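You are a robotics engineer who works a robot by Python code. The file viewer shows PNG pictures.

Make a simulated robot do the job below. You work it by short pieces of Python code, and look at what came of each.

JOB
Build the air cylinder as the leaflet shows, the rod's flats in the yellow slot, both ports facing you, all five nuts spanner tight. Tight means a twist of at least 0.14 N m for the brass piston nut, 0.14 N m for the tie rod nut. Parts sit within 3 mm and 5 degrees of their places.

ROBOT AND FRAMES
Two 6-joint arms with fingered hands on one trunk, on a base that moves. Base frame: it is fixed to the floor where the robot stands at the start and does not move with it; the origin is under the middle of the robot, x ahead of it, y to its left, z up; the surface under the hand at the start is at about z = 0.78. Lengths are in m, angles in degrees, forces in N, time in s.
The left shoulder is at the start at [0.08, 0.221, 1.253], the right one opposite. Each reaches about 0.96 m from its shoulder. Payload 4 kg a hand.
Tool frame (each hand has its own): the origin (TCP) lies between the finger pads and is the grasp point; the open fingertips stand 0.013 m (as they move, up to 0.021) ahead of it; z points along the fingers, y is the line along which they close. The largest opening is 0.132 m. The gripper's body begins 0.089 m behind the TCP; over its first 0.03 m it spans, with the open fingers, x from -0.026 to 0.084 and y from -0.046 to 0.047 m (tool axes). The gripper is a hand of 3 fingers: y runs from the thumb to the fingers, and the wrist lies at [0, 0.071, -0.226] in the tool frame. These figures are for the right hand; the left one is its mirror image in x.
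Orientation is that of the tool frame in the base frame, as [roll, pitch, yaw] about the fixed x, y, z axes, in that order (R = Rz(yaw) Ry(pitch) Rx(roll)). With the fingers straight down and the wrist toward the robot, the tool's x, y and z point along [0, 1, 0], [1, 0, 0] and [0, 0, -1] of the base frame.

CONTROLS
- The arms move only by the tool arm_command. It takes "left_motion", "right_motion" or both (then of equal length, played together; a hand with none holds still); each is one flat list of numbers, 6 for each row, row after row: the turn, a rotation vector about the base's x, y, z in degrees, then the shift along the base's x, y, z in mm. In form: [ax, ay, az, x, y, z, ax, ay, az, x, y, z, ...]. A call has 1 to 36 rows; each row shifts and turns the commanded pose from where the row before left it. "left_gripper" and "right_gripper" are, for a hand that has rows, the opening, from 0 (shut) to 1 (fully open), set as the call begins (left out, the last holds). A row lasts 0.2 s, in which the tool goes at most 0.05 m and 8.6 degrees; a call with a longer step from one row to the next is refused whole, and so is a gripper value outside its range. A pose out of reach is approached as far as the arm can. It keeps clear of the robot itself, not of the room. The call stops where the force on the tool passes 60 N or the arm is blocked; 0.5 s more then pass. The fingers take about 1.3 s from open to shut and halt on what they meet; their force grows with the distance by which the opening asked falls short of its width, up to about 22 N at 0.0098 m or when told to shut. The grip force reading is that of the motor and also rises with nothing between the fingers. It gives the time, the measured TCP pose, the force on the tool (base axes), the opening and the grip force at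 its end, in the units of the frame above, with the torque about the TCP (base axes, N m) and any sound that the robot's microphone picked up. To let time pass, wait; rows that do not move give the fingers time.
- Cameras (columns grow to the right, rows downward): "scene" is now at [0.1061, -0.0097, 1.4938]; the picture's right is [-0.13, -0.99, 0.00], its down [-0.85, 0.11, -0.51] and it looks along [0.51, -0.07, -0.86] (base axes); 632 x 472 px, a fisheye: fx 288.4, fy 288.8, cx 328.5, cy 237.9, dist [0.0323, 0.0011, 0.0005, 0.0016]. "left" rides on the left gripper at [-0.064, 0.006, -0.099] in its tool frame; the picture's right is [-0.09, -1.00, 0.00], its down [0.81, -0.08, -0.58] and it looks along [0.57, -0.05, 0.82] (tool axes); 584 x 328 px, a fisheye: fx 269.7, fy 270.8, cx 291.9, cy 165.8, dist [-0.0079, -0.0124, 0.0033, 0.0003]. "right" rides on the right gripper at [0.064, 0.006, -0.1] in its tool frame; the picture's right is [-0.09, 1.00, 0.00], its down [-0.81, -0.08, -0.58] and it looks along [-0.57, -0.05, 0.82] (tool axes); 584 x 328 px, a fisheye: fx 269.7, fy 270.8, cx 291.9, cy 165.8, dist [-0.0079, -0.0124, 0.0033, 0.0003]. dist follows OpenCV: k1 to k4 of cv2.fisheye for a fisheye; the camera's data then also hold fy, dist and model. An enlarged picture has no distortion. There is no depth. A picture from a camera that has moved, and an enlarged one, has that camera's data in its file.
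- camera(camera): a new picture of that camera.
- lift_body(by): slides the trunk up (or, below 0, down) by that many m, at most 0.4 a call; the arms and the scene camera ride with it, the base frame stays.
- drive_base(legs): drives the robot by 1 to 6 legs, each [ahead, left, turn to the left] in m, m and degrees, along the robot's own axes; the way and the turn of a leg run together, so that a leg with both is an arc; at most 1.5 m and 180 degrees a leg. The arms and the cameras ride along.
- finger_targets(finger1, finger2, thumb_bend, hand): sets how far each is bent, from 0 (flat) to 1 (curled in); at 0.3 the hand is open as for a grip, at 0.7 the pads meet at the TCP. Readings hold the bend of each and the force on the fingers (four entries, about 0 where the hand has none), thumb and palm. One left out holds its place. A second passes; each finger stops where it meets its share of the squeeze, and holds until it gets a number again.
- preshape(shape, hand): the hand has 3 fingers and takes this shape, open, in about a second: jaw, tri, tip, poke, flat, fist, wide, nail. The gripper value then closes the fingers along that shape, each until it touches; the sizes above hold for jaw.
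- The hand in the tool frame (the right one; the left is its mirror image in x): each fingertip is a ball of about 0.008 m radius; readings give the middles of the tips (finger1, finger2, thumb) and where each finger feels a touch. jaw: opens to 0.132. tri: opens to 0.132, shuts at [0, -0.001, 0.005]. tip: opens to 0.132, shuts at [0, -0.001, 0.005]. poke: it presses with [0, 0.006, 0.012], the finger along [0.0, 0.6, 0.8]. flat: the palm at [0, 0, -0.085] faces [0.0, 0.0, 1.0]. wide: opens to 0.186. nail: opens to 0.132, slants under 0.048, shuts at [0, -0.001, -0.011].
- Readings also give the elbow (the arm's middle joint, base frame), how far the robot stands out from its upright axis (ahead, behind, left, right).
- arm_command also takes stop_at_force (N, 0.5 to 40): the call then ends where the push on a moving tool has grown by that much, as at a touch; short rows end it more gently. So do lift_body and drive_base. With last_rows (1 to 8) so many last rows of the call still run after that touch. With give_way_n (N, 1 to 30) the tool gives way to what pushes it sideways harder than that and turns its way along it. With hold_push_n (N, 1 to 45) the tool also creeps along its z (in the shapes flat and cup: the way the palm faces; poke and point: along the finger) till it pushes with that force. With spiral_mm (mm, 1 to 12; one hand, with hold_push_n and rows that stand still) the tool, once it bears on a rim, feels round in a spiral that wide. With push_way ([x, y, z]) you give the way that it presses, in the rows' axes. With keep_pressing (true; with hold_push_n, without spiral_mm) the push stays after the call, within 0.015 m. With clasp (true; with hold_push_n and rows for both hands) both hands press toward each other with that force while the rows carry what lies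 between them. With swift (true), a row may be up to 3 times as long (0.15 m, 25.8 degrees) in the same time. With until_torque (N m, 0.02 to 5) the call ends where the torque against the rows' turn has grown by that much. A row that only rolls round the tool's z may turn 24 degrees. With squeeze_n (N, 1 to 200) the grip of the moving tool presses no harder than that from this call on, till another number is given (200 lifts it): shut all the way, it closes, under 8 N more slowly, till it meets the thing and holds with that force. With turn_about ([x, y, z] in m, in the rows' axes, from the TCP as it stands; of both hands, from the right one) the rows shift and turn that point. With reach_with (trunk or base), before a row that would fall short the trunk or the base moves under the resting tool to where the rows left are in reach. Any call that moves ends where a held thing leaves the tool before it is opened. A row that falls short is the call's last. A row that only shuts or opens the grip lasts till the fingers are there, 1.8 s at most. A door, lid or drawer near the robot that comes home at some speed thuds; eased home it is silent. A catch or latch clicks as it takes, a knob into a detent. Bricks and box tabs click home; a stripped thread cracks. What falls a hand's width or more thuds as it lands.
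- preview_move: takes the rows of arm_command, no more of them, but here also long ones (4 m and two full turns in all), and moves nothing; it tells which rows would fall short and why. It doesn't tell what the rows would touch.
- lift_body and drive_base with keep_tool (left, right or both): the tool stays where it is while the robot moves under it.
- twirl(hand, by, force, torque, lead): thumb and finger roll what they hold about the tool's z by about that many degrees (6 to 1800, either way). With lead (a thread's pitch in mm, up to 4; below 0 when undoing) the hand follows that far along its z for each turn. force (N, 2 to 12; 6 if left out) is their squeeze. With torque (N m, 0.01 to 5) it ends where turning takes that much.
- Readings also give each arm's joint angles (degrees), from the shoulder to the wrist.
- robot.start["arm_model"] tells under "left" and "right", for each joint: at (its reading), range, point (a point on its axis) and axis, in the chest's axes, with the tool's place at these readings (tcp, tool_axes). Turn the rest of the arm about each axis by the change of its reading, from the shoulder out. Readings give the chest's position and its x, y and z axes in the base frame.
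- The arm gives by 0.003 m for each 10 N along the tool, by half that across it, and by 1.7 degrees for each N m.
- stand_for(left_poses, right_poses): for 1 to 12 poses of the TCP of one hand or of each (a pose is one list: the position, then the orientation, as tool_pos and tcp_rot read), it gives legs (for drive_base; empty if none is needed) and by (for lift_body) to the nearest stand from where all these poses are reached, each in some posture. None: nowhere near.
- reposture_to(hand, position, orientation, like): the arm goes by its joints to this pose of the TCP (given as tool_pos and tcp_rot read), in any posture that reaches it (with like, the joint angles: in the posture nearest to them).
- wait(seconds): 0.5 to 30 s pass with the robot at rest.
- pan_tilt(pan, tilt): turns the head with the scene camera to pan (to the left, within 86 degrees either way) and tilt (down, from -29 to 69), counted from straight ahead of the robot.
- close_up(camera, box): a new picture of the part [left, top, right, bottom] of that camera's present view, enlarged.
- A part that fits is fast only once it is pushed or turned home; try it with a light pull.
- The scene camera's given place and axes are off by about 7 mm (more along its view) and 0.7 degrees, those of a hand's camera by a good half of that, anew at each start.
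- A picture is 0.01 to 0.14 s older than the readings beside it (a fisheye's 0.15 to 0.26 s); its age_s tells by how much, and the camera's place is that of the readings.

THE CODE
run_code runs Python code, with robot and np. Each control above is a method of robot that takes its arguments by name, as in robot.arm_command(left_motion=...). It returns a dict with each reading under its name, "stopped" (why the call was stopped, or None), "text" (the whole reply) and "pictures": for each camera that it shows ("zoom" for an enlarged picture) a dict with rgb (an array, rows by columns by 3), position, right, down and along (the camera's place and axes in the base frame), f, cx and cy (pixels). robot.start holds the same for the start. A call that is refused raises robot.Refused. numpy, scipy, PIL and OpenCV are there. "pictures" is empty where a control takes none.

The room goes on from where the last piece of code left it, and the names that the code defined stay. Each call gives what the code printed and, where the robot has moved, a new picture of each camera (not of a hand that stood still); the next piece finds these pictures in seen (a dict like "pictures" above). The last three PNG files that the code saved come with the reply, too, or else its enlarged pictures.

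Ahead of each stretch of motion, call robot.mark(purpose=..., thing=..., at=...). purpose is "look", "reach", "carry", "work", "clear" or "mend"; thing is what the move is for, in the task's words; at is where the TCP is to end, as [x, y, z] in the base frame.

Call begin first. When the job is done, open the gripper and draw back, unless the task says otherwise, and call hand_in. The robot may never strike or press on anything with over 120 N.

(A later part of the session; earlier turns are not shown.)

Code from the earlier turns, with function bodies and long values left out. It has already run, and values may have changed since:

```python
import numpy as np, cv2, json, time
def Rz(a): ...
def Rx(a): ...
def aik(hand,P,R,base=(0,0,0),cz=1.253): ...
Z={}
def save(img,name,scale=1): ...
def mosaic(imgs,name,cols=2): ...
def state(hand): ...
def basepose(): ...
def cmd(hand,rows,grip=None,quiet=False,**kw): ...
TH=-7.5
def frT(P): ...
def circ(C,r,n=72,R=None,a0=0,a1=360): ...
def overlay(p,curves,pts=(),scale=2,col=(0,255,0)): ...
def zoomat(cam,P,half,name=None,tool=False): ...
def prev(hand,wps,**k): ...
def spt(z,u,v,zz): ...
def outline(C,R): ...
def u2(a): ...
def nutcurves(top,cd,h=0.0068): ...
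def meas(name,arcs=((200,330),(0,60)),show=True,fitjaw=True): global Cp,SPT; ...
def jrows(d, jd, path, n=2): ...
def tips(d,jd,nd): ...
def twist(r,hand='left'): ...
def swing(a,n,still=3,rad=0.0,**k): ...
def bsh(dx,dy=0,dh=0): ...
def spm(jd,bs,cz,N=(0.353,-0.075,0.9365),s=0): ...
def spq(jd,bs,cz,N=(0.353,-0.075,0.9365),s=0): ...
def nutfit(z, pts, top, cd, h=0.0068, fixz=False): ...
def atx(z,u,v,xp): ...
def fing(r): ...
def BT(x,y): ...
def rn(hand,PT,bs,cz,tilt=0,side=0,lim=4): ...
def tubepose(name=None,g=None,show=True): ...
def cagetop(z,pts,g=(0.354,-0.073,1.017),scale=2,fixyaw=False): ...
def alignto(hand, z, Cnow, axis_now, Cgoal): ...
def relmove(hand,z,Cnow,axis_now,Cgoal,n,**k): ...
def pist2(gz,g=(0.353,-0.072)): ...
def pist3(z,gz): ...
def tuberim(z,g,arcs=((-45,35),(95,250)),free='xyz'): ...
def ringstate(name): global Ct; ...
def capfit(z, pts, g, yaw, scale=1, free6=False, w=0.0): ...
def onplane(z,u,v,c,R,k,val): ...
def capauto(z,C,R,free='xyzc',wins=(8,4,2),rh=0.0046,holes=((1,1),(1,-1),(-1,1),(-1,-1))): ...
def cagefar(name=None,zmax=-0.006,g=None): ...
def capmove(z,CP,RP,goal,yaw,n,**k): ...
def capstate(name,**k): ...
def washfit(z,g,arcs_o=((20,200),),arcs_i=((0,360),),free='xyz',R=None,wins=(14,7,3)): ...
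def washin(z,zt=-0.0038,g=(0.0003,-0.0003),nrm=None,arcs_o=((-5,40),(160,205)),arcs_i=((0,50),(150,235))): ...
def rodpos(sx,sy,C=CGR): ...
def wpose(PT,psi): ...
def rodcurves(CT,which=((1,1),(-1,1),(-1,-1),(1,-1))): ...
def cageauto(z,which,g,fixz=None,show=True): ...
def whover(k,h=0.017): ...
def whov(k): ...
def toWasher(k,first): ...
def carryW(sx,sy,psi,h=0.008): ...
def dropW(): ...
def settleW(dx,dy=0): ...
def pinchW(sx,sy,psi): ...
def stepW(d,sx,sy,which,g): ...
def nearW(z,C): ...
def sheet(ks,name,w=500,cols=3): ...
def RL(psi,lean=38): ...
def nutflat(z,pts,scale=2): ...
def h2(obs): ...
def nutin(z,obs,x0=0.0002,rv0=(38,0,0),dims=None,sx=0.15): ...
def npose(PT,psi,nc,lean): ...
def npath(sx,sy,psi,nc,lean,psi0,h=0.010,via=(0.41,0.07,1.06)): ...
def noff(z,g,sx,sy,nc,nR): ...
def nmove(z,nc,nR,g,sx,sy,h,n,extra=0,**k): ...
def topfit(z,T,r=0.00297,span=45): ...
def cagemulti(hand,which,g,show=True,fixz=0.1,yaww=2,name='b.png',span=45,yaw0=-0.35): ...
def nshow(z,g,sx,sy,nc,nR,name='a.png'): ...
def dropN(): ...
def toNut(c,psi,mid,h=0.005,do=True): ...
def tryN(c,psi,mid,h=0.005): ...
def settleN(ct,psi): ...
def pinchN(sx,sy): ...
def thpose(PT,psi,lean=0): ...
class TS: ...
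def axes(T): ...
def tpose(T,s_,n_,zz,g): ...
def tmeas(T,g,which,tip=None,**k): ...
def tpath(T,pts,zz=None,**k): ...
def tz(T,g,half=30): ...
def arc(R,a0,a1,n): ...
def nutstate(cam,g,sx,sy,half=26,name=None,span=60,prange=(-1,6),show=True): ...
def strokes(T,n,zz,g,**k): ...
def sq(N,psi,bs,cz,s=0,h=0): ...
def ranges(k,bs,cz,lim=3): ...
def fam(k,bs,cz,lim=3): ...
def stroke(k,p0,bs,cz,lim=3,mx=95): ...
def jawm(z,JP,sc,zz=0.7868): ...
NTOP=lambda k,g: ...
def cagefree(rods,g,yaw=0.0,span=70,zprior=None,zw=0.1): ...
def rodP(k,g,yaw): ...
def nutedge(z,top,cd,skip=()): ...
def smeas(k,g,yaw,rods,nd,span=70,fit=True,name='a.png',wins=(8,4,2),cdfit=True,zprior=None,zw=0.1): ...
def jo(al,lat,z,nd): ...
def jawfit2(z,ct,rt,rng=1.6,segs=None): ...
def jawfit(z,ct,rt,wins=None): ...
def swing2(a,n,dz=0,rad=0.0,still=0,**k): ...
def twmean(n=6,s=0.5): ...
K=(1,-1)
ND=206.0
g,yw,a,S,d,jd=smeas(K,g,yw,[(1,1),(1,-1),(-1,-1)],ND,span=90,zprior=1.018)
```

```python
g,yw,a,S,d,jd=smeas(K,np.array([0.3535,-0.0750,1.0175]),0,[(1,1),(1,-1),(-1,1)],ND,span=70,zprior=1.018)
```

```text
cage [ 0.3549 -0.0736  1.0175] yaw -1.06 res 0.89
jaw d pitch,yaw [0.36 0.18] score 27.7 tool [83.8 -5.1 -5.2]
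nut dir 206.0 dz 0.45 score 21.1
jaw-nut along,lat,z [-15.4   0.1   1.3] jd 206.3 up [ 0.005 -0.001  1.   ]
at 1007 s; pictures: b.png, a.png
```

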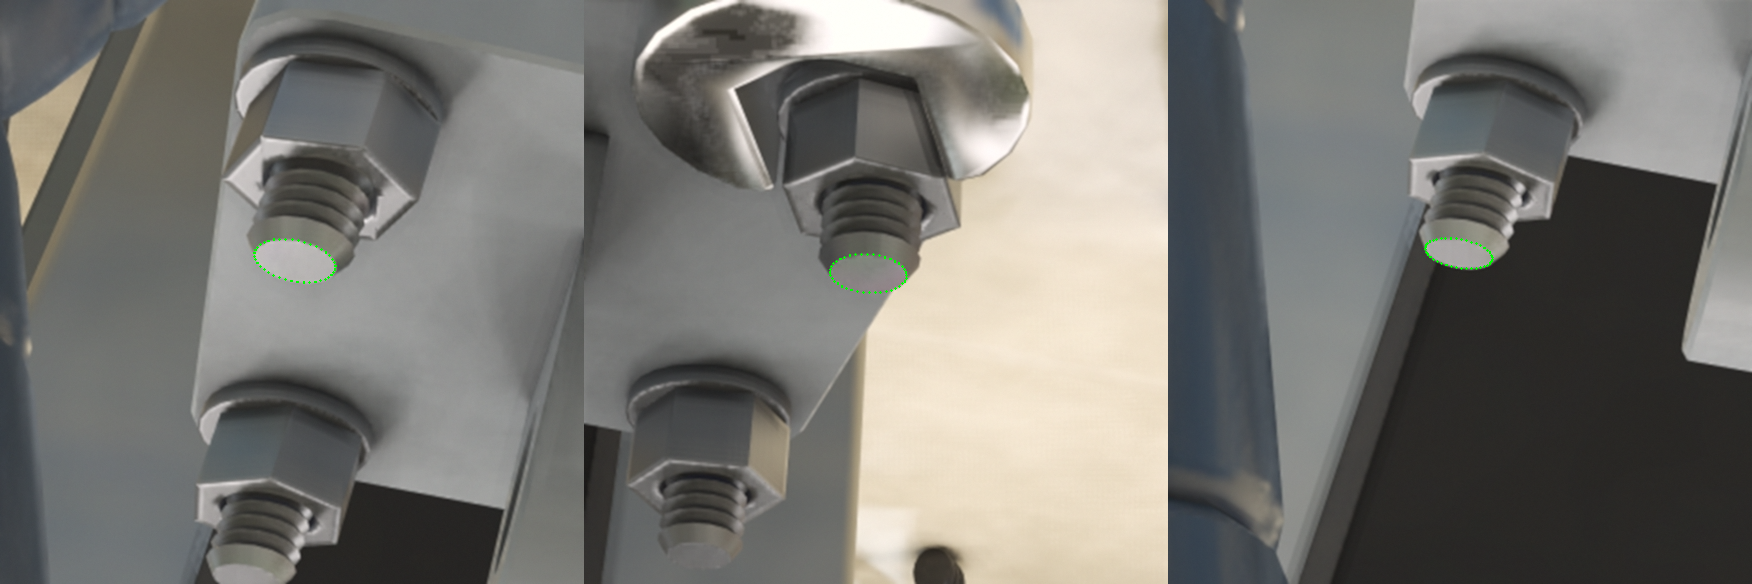

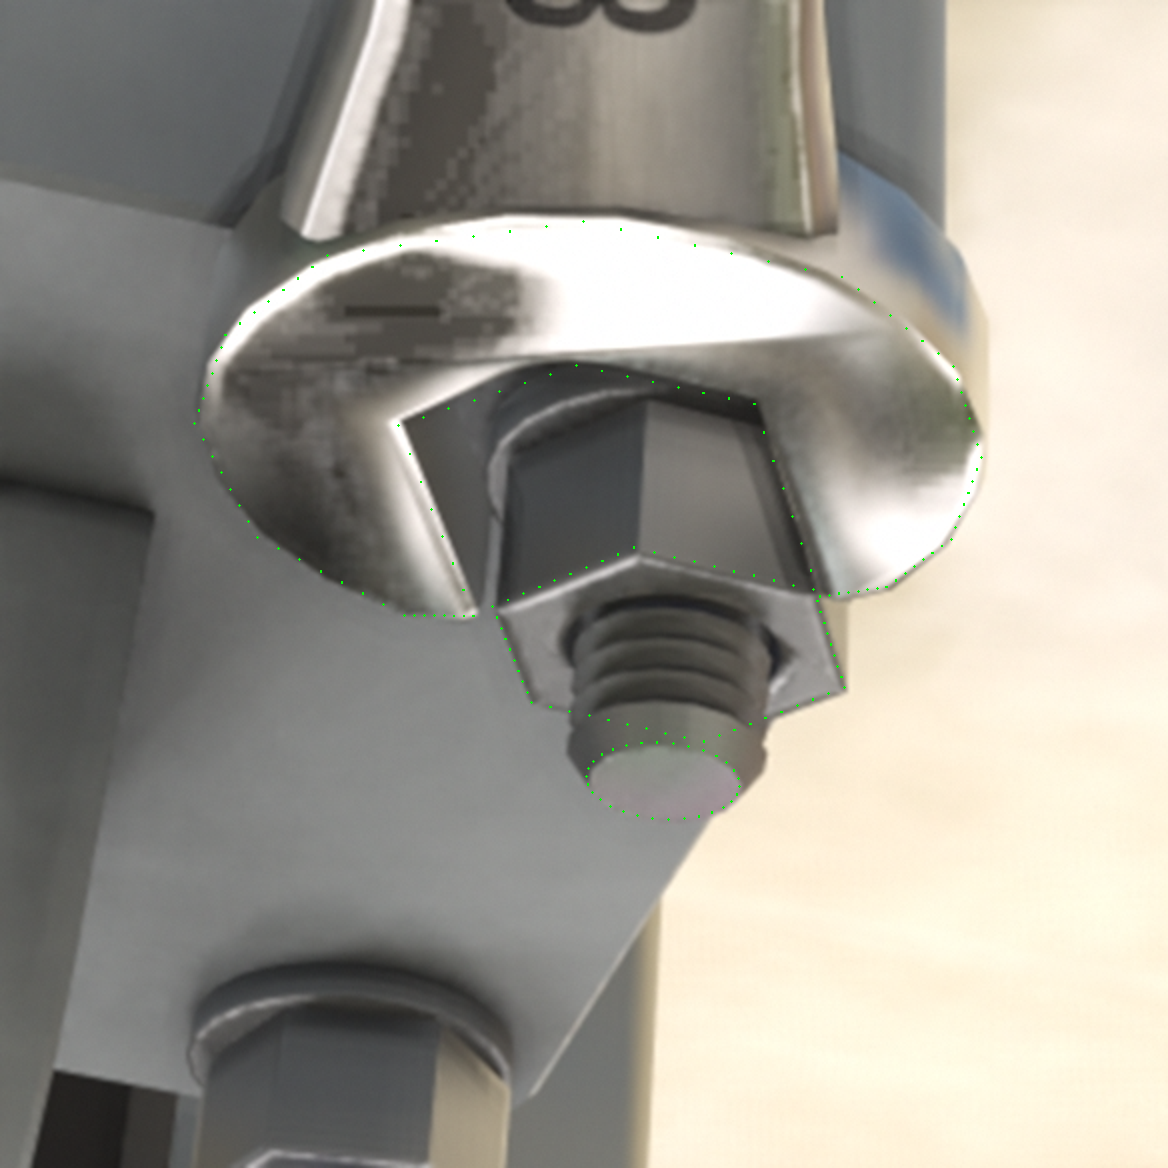

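```python
SPT=S
r=cmd('left',jrows(d,jd,[(jo(-11.5,0.25,1.3,ND),jd)],n=4),stop_at_force=2.2)
g,yw,a,S,d,jd=smeas(K,g,yw,[(1,1),(1,-1),(-1,1)],ND,span=70,zprior=1.018)
```

```text
t 1008.1 stopped: None | left pos [0.461, -0.1388, 1.0058] rot [177.2, -2.0, -177.5] F [0.7, 0.2, -0.5] M [-0.01, 0.02, 0.02] open 0.0039 grip 16.5 ff [6.3, 6.7, 0.0, 0.0, 25.7, 0.1] q [-26.5, -3.1, 0.0, 103.6, 30.9, -79.3, 126.9]
   > left_touch: [[-0.0133, 0.0055, -0.0036], [0.0118, 0.005, -0.0031], [-0.0004, -0.008, -0.0036]]
   > left joints allow a turn about the tool's z of: [60.0, -40.0]
   > stops so far: 1
cage [ 0.3532 -0.0746  1.0185] yaw -0.28 res 0.56
jaw d pitch,yaw [-0.04  0.  ] score 30.2 tool [83.8 -5.1 -5.2]
nut dir 205.0 dz 0.15 score 18.9
jaw-nut along,lat,z [-11.4  -0.1   1.4] jd 206.3 up [ 0.005 -0.     1.   ]
at 1008 s; pictures: scene, left, b.png, a.png
```

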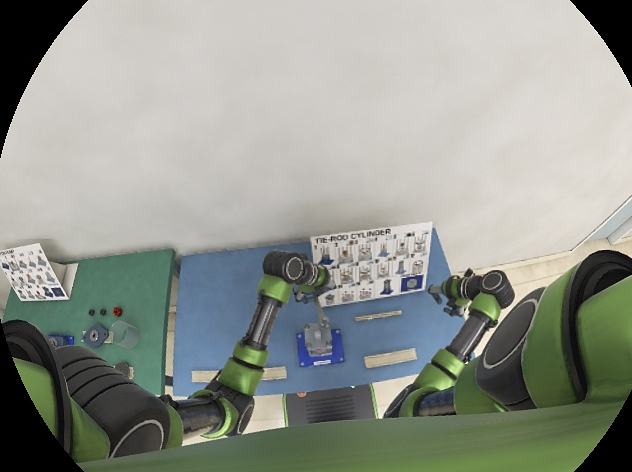

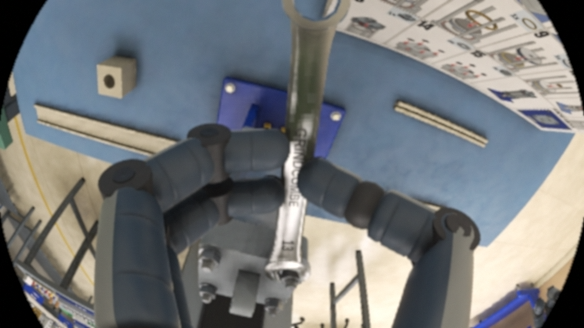

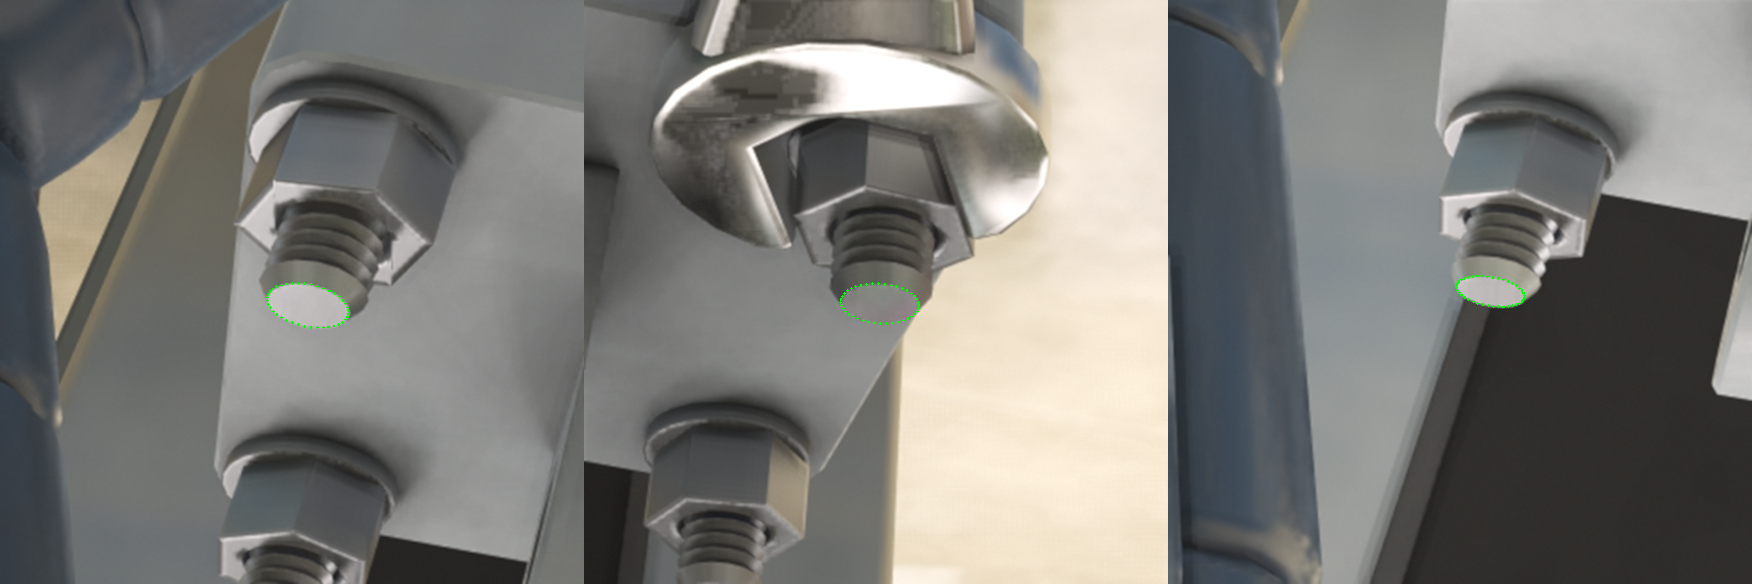

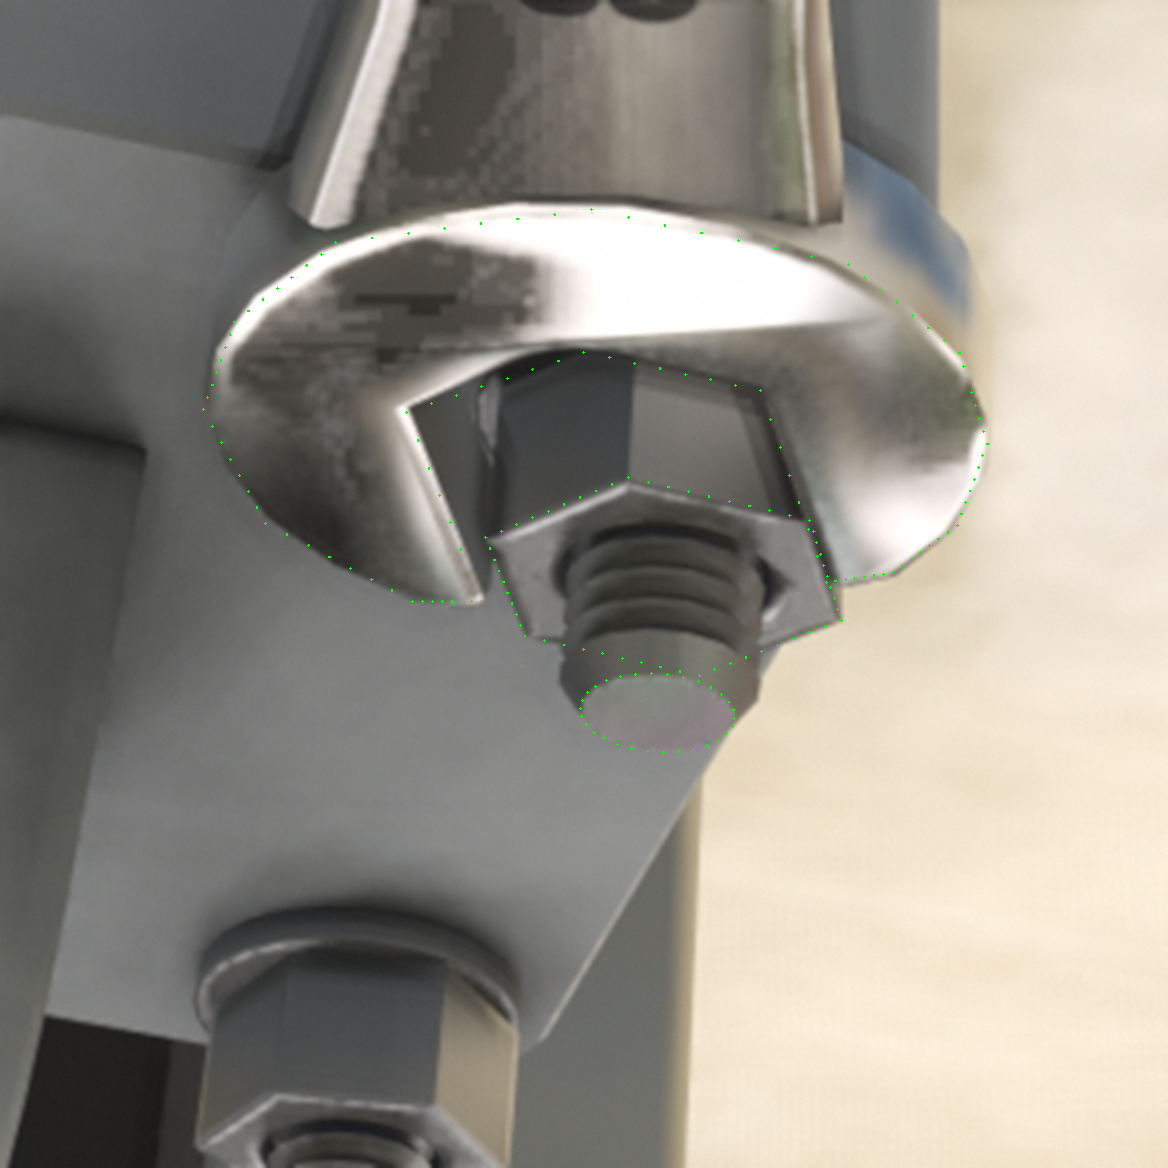

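```python
SPT=S
r=cmd('left',jrows(d,jd,[(jo(-0.7,0.1,1.3,ND),jd)],n=5),stop_at_force=3)
g,yw,a,S,d,jd=smeas(K,g,yw,[(1,1),(1,-1),(-1,1)],ND,span=70,zprior=1.018,cdfit=False,name='c.png')
if d@u2(ND)>-0.0028:
    r,T=swing2(-30,10,stop_at_force=6)
    if not r['stopped'] and T<0.3: r,T=swing2(-15,6,stop_at_force=6)
    if not r['stopped'] and T<0.33: r,T=swing2(-10,4,stop_at_force=6)
    a=zoomat('left',SPT[0]+[0.006,0,0],30,'sm',tool=True); P,R=a['tool']; save(overlay(a,outline(P+R@SPT[0],R@SPT[1])),'a.png')
```

```text
t 1009.8 stopped: None | left pos [0.4506, -0.1404, 1.0057] rot [177.2, -2.0, -177.5] F [1.3, -0.6, -0.2] M [0.03, 0.02, 0.01] open 0.0039 grip 15.8 ff [6.3, 6.8, 0.1, 0.1, 25.7, 0.0] q [-27.9, -4.1, 0.0, 104.6, 30.4, -78.6, 128.2]
   > left_touch: [[-0.0137, 0.0045, -0.004], [0.012, 0.0051, -0.0031], [-0.0001, -0.0081, -0.0036]]
   > left joints allow a turn about the tool's z of: [60.0, -30.0]
   > stops so far: 1
cage [ 0.3529 -0.075   1.0182] yaw -0.19 res 0.74
jaw d pitch,yaw [-0.04  0.08] score 37.1 tool [83.8 -4.9 -5.1]
jaw-nut along,lat,z [-0.8 -0.   1. ] jd 206.2 up [ 0.004 -0.002  1.   ]
TWIST -0.045 M 0.02 F along -1.34 F tang -0.77 Fz -1.4
   t 1013.6 jd 176.4 fing -1.092 ff [6.7, 6.3, 0.0, 0.0, 26.6, 0.0] stopped None []
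TWIST 0.028 M 0.05 F along -0.57 F tang -0.26 Fz -1.1
   t 1015.8 jd 161.2 fing -1.139 ff [7.0, 5.8, 0.1, 0.0, 27.3, 0.0] stopped None []
TWIST -0.086 M 0.02 F along -1.13 F tang -1.26 Fz 0.2
   t 1017.5 jd 151.1 fing -1.147 ff [6.8, 6.0, 0.1, 0.1, 27.4, 0.1] stopped None []
at 1019 s; pictures: scene, left, b.png, c.png, a.png
```

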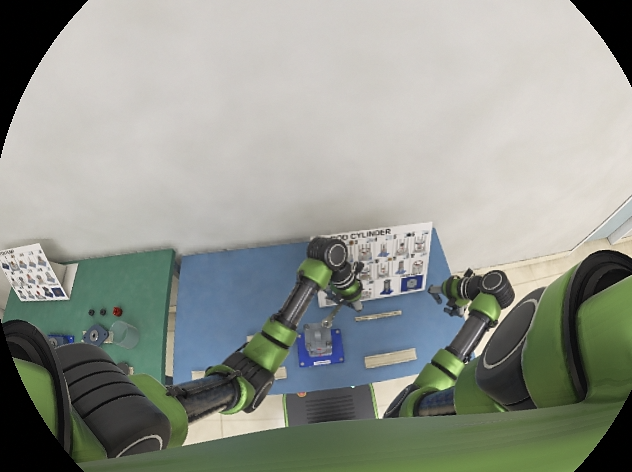

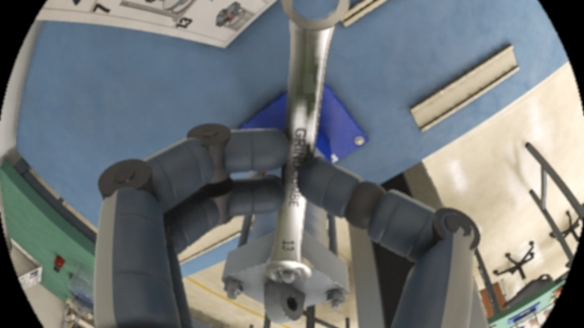

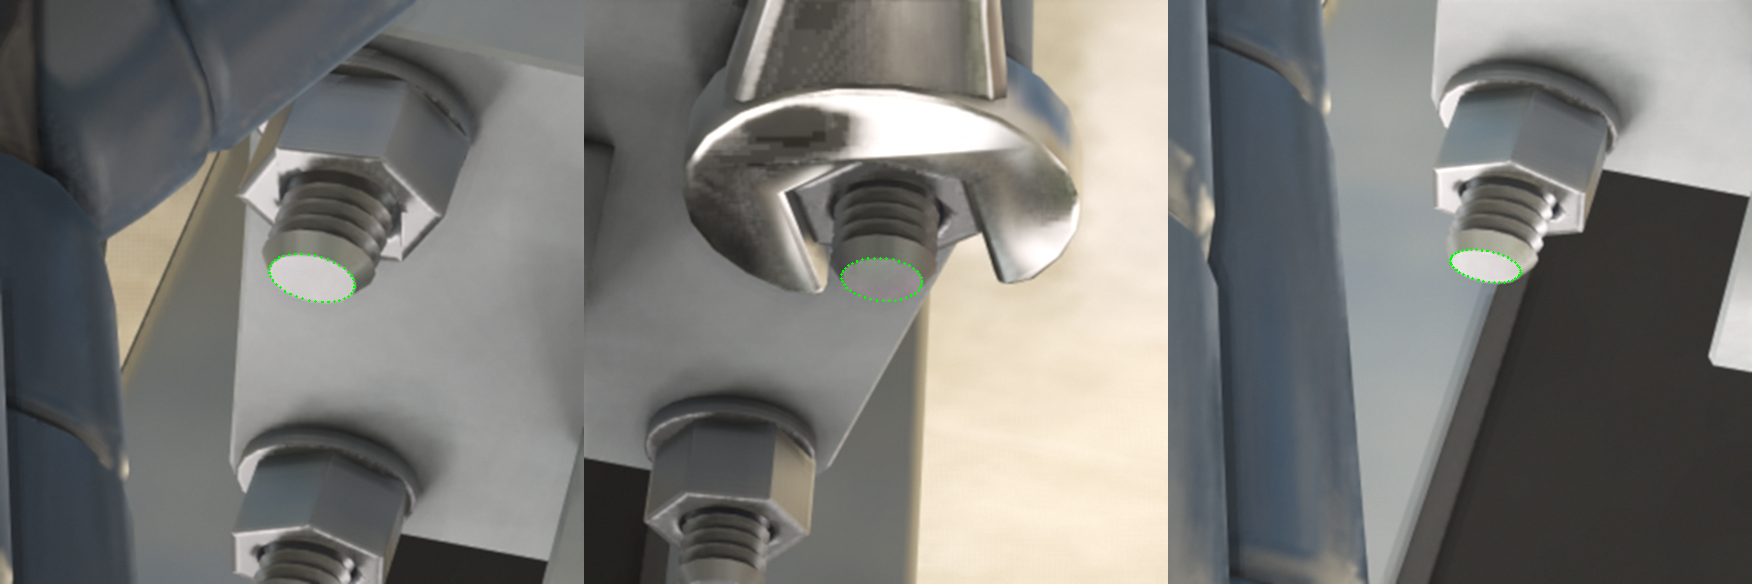

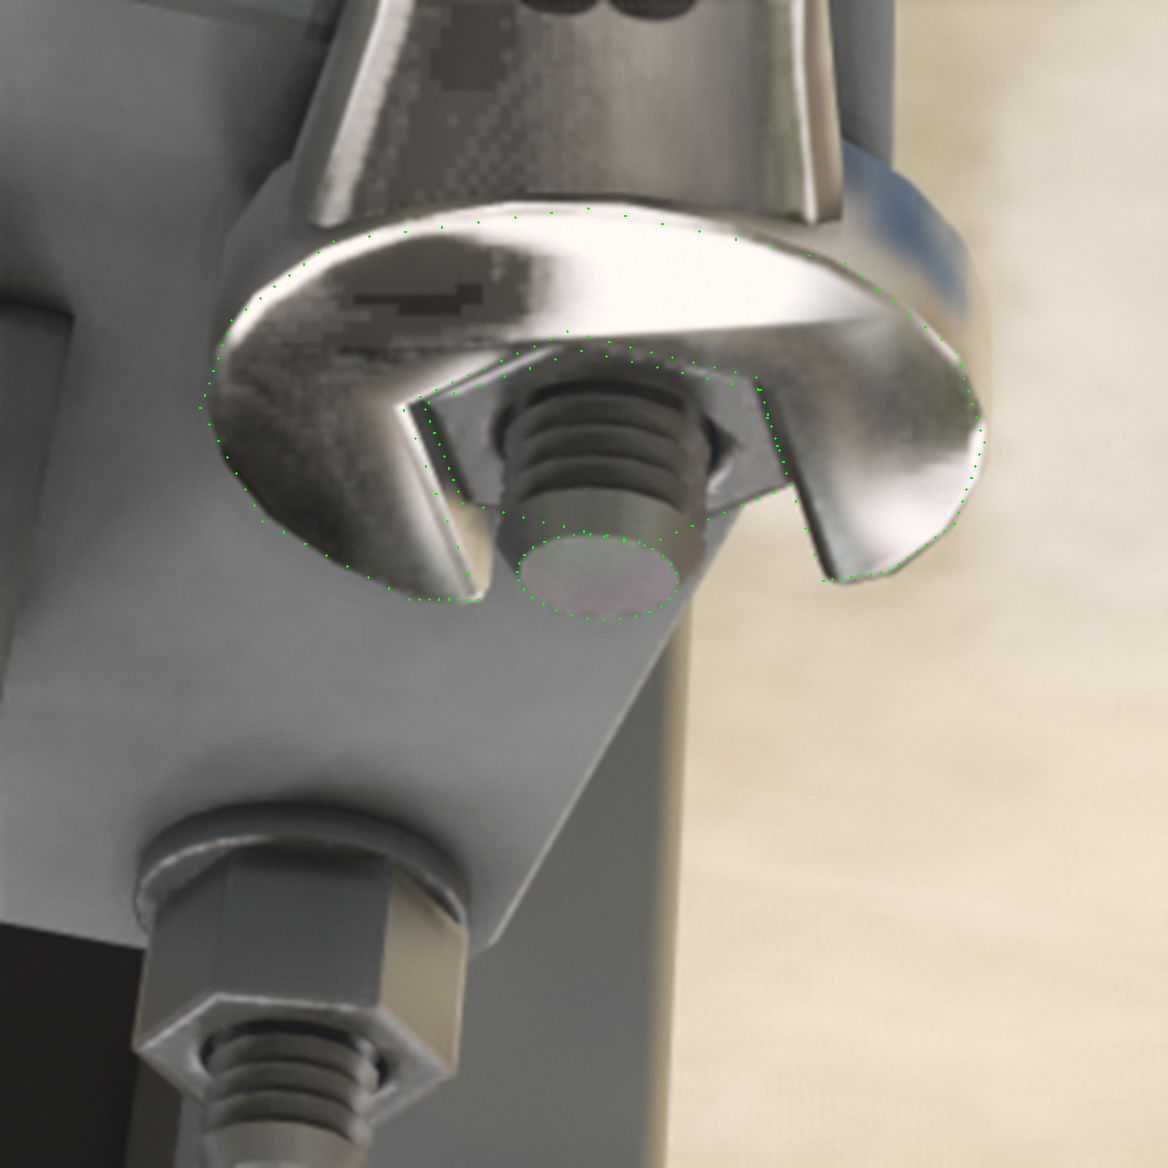

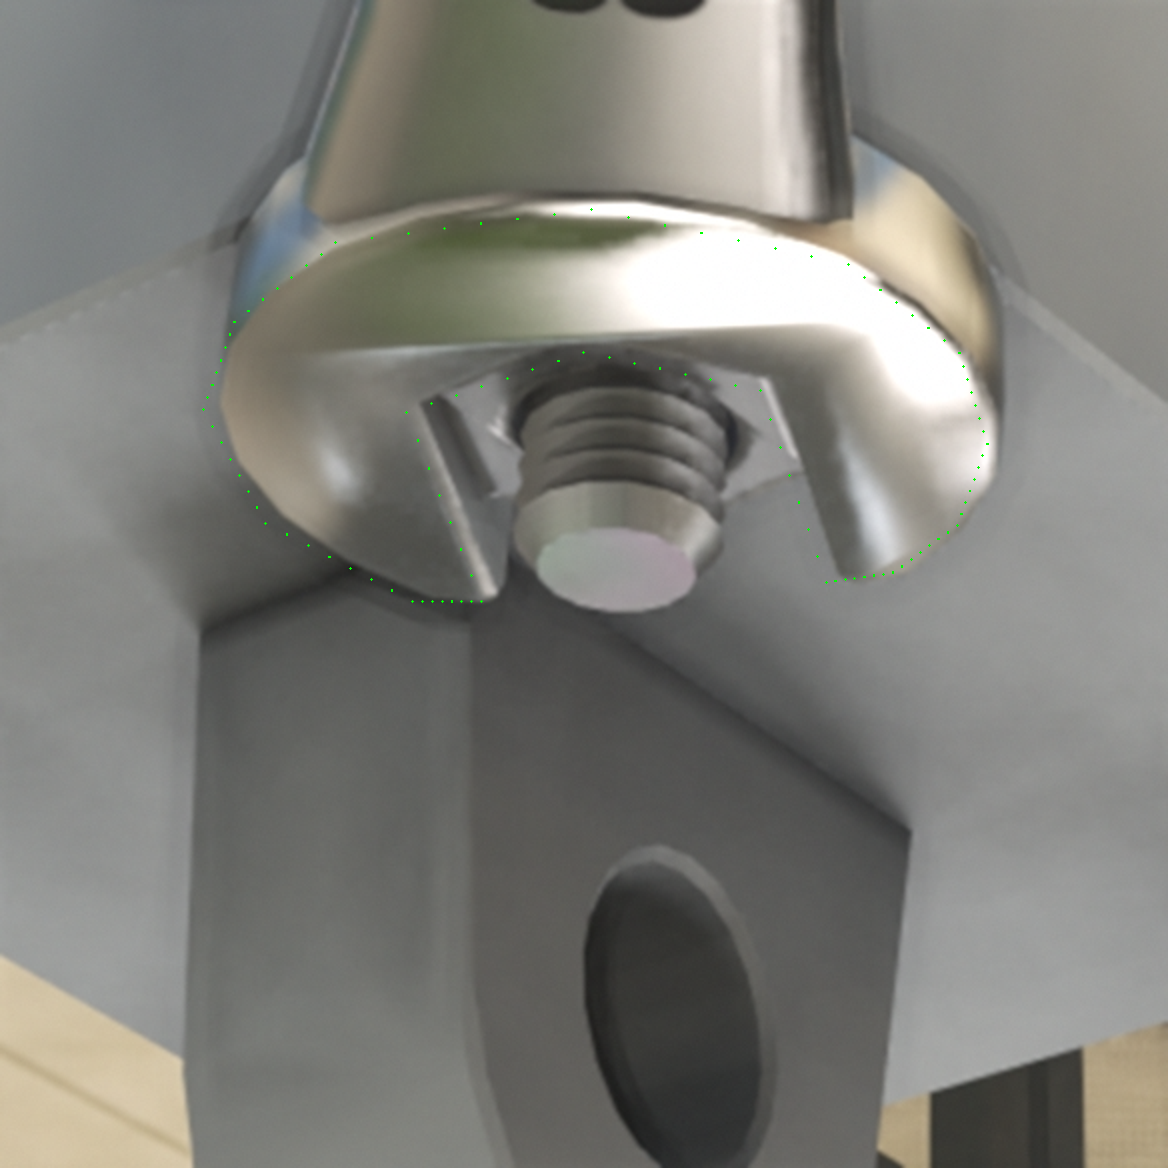

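```python
g,yw=cagefree([(1,1),(1,-1),(-1,-1)],g,0,span=110,zprior=1.018)
ims=[]
for k,cd in (((1,1),160),((1,-1),155),((-1,-1),161.5)):
    T=frT(rodP(k,g,yw)); z=zoomat('left',T-[0,0,0.006],14,'pr%d%d'%k); C,rr,i=topfit(z,T,span=40)
    best=max(nutedge(z,C-[0,0,p/1000],cd)+(p,) for p in (4.6,5.2,5.8,6.4)); p=best[3]-best[2]
    print(k,'cd',best[1],'protrusion',round(p,2),'score',round(best[0],1),i)
    ims.append(overlay(z,nutcurves(C-[0,0,p/1000],best[1],h=0.0066)[:12]+[circ(C,0.003,30)],scale=1))
mosaic(ims,'a.png',3)
mosaic([Z['pr11']['rgb'],Z['pr1-1']['rgb'],Z['pr-1-1']['rgb']],'c.png',3)
```

```text
cage [ 0.3543 -0.0738  1.0189] yaw -0.24 res 0.59
(1, 1) cd 160.5 protrusion 5.8 score 22.5 {'rms': 0.26, 'n': 88, 'inl': 79}
(1, -1) cd 151.0 protrusion 4.9 score 12.1 {'rms': 0.25, 'n': 90, 'inl': 81}
(-1, -1) cd 161.0 protrusion 5.35 score 21.4 {'rms': 0.23, 'n': 89, 'inl': 84}
at 1024 s; pictures: b.png, a.png, c.png
```

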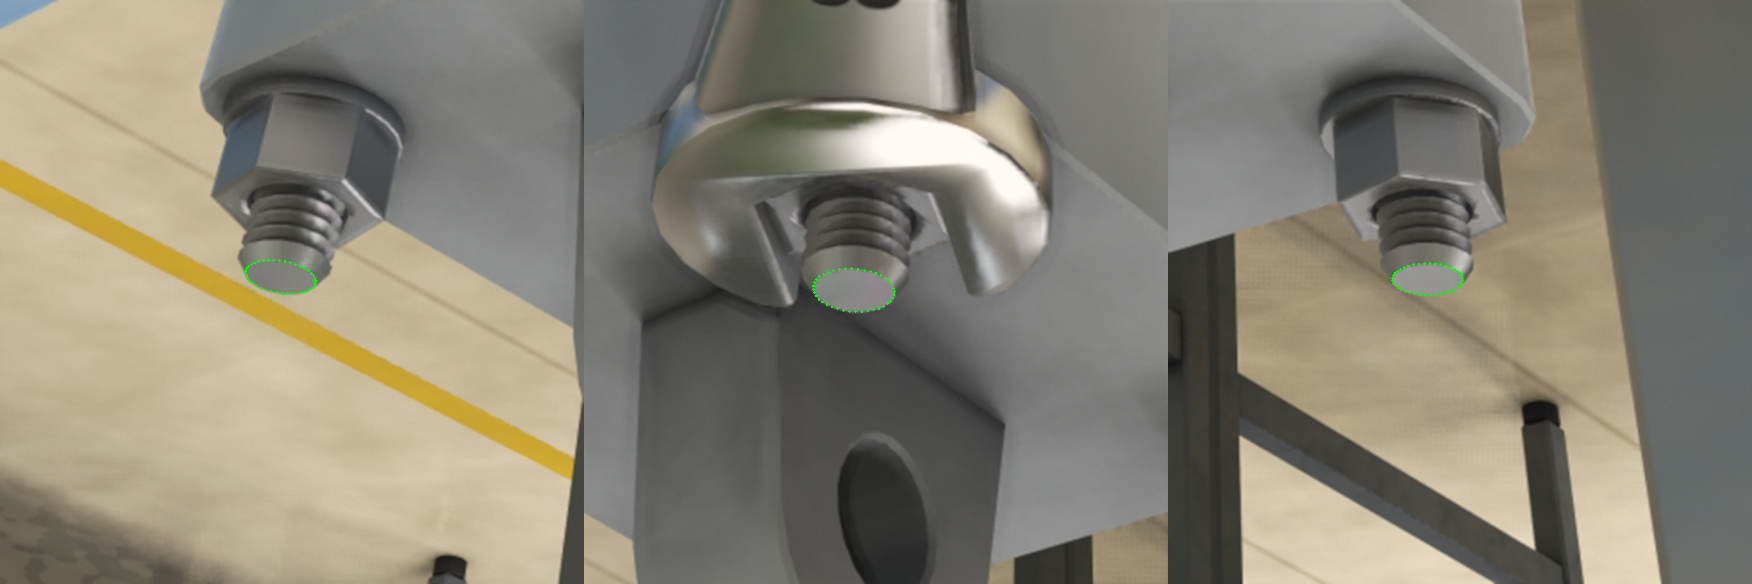

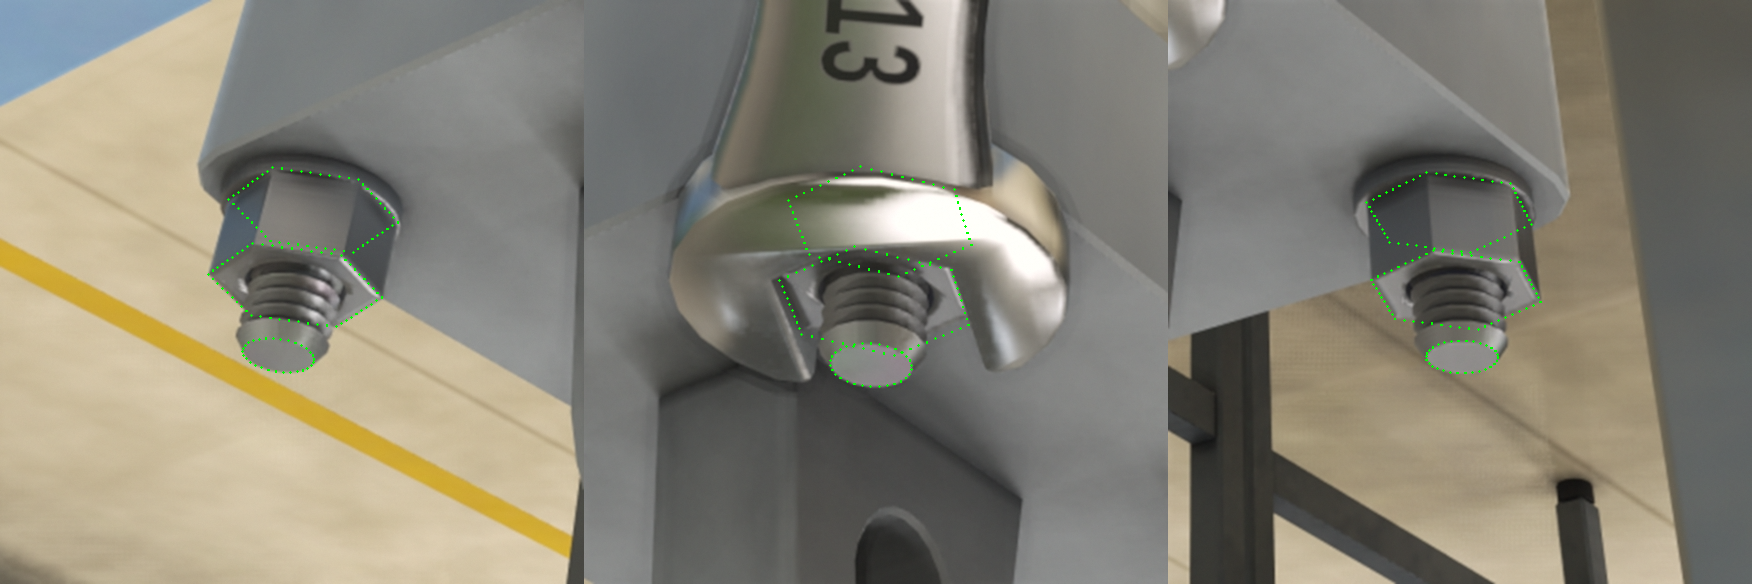

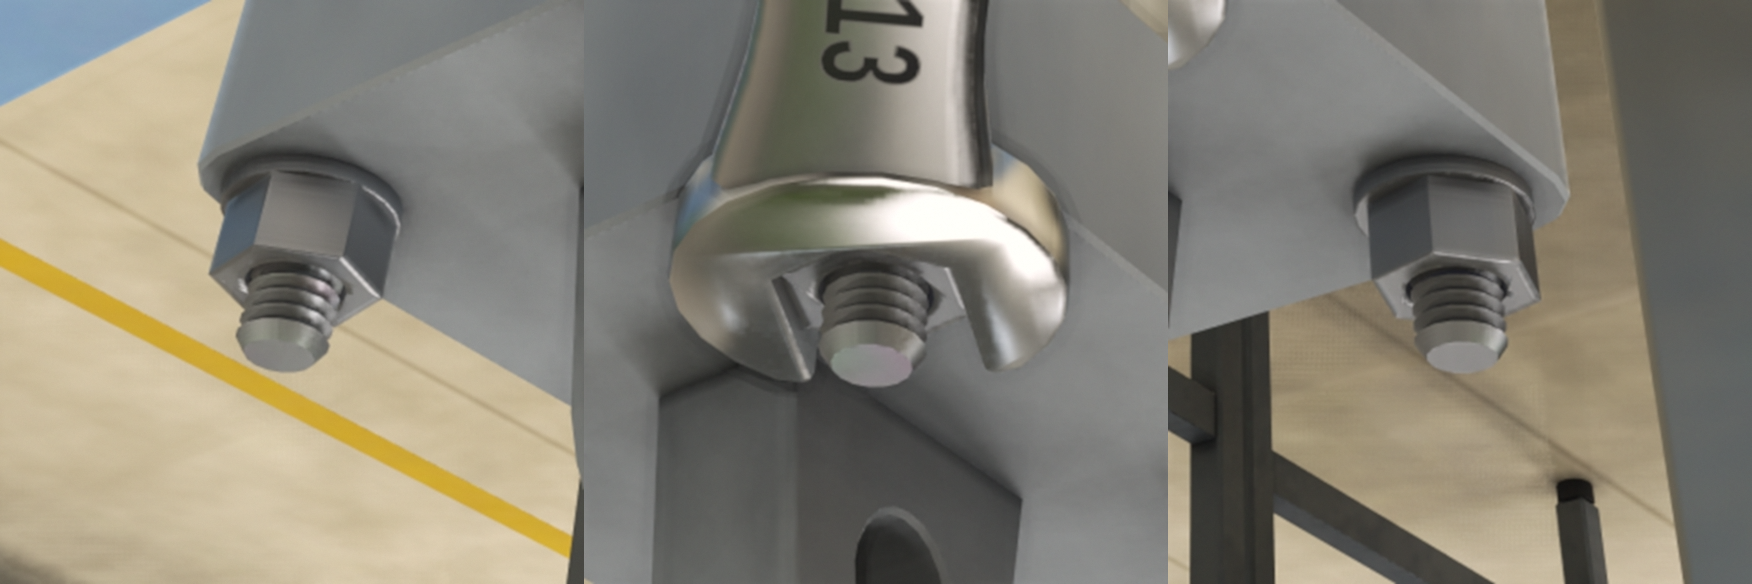

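```python
P,R=state('left'); arm=R@SPT[0]
for aa in (16,18,20):
    Rg=Rz(-aa)@R; Pg=P+arm-Rg@SPT[0]; print(aa,prev('left',[(Pg,Rg)]))
r,T=swing2(-9,4,stop_at_force=6)
r,T=swing2(-8,4,stop_at_force=6); print(r['left_joint angles'])
Tm=twmean(2)
```

```text
16 ((np.float64(4.8), np.float64(3.5), array([ -41.,   10.,    0.,   88.,   36., -110.,   80.])), 4, 'every row is in reach')
18 ((np.float64(4.0), np.float64(3.9), array([ -42.,   11.,    0.,   87.,   36., -111.,   78.])), 4, 'every row is in reach')
20 ((np.float64(3.1), np.float64(4.4), array([ -42.,   11.,    0.,   87.,   36., -112.,   77.])), 4, 'every row is in reach')
TWIST 0.025 M 0.06 F along 0.22 F tang -0.42 Fz -0.5
   t 1025.6 jd 142.3 fing -1.16 ff [6.9, 5.9, 0.0, 0.0, 27.6, 0.0] stopped None []
TWIST 0.059 M 0.03 F along -0.82 F tang 0.34 Fz -1.4
   t 1027.3 jd 134.3 fing -1.149 ff [6.8, 6.0, 0.0, 0.0, 27.7, 0.1] stopped None []
[-41.6, 10.0, 0.0, 88.2, 36.6, -110.4, 79.4]
MEAN twist 0.001 +- 0.003 (M 0.060, F part -0.059) along -1.2 Fz -0.9 [0.05 0.07] [-0.05 -0.07]
at 1029 s; pictures: scene, left
```

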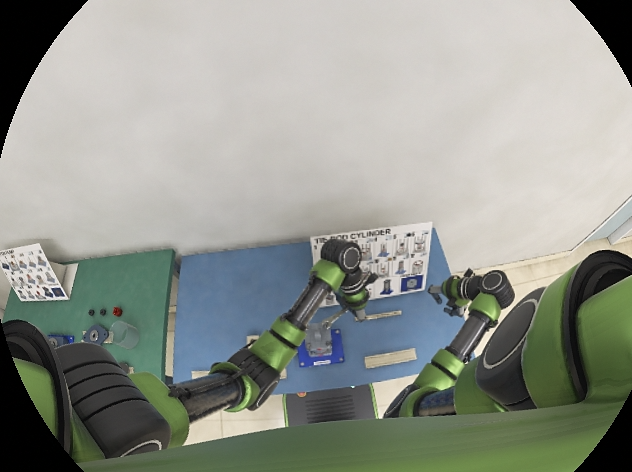

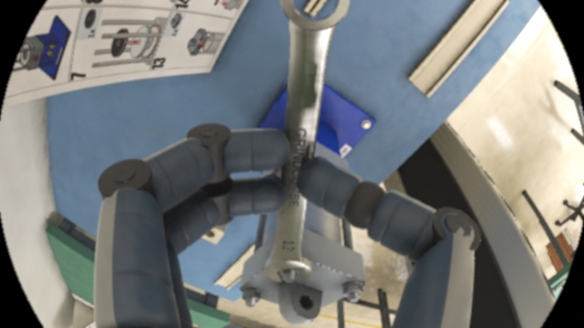

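```python
P,R=state('left'); J=P+R@SPT[0]; bs,cz=basepose()
def spq2(J,jd,s=0,lean=0,h=0,bs_=None):
    R=Rz(TH+jd)@SPT[1].T@Rx(-lean); P=np.array(J)-frT(s*u2(jd))+[0,0,h]-R@SPT[0]; o=[x for x in aik('left',P,R,bs_ or bs,cz) if x[0][5]<0]
    return (round(o[0][1],1),np.round(o[0][0][[0,1,3,4,5,6]]).astype(int).tolist()) if o else None
for jd_ in (130,126,122,120): print(jd_,[spq2(J,jd_,0,l) for l in (0,3)],spq2(J,jd_+3,0.022,0))
for jd_ in (240,244,246,248,250): print(jd_,[spq2(J,jd_,s) for s in (0,0.025)])
a=zoomat('left',SPT[0]+[0.006,0,0],30,'sm',tool=True); P,R=a['tool']; save(overlay(a,outline(P+R@SPT[0],R@SPT[1])),'a.png')
```

```text
130 [(np.float64(2.7), [-42, 11, 87, 36, -112, 76]), (np.float64(3.6), [-43, 10, 89, 33, -111, 76])] (np.float64(5.1), [-42, 14, 83, 36, -110, 77])
126 [(np.float64(1.0), [-43, 11, 87, 35, -114, 73]), (np.float64(2.0), [-44, 10, 89, 33, -113, 74])] (np.float64(3.5), [-43, 14, 83, 36, -112, 75])
122 [(np.float64(-0.7), [-44, 11, 87, 35, -116, 70]), (np.float64(0.4), [-45, 10, 89, 32, -115, 71])] (np.float64(1.9), [-44, 14, 82, 35, -113, 72])
120 [(np.float64(-1.5), [-44, 11, 87, 34, -117, 69]), (np.float64(-0.4), [-46, 10, 88, 32, -115, 69])] (np.float64(1.1), [-44, 14, 82, 35, -114, 71])
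240 [(np.float64(12.3), [-28, -14, 114, 14, -65, 160]), (np.float64(17.3), [-23, -13, 113, 17, -66, 155])]
244 [(np.float64(7.5), [-28, -15, 114, 11, -64, 165]), (np.float64(12.9), [-23, -15, 114, 14, -65, 159])]
246 [(np.float64(5.0), [-28, -15, 115, 10, -63, 167]), (np.float64(10.5), [-23, -15, 115, 13, -64, 161])]
248 [(np.float64(2.5), [-29, -16, 115, 8, -63, 170]), (np.float64(8.1), [-24, -16, 116, 12, -64, 164])]
250 [(np.float64(-0.1), [-29, -16, 116, 7, -63, 172]), (np.float64(5.6), [-24, -17, 116, 10, -63, 166])]
at 1031 s; pictures: a.png
```

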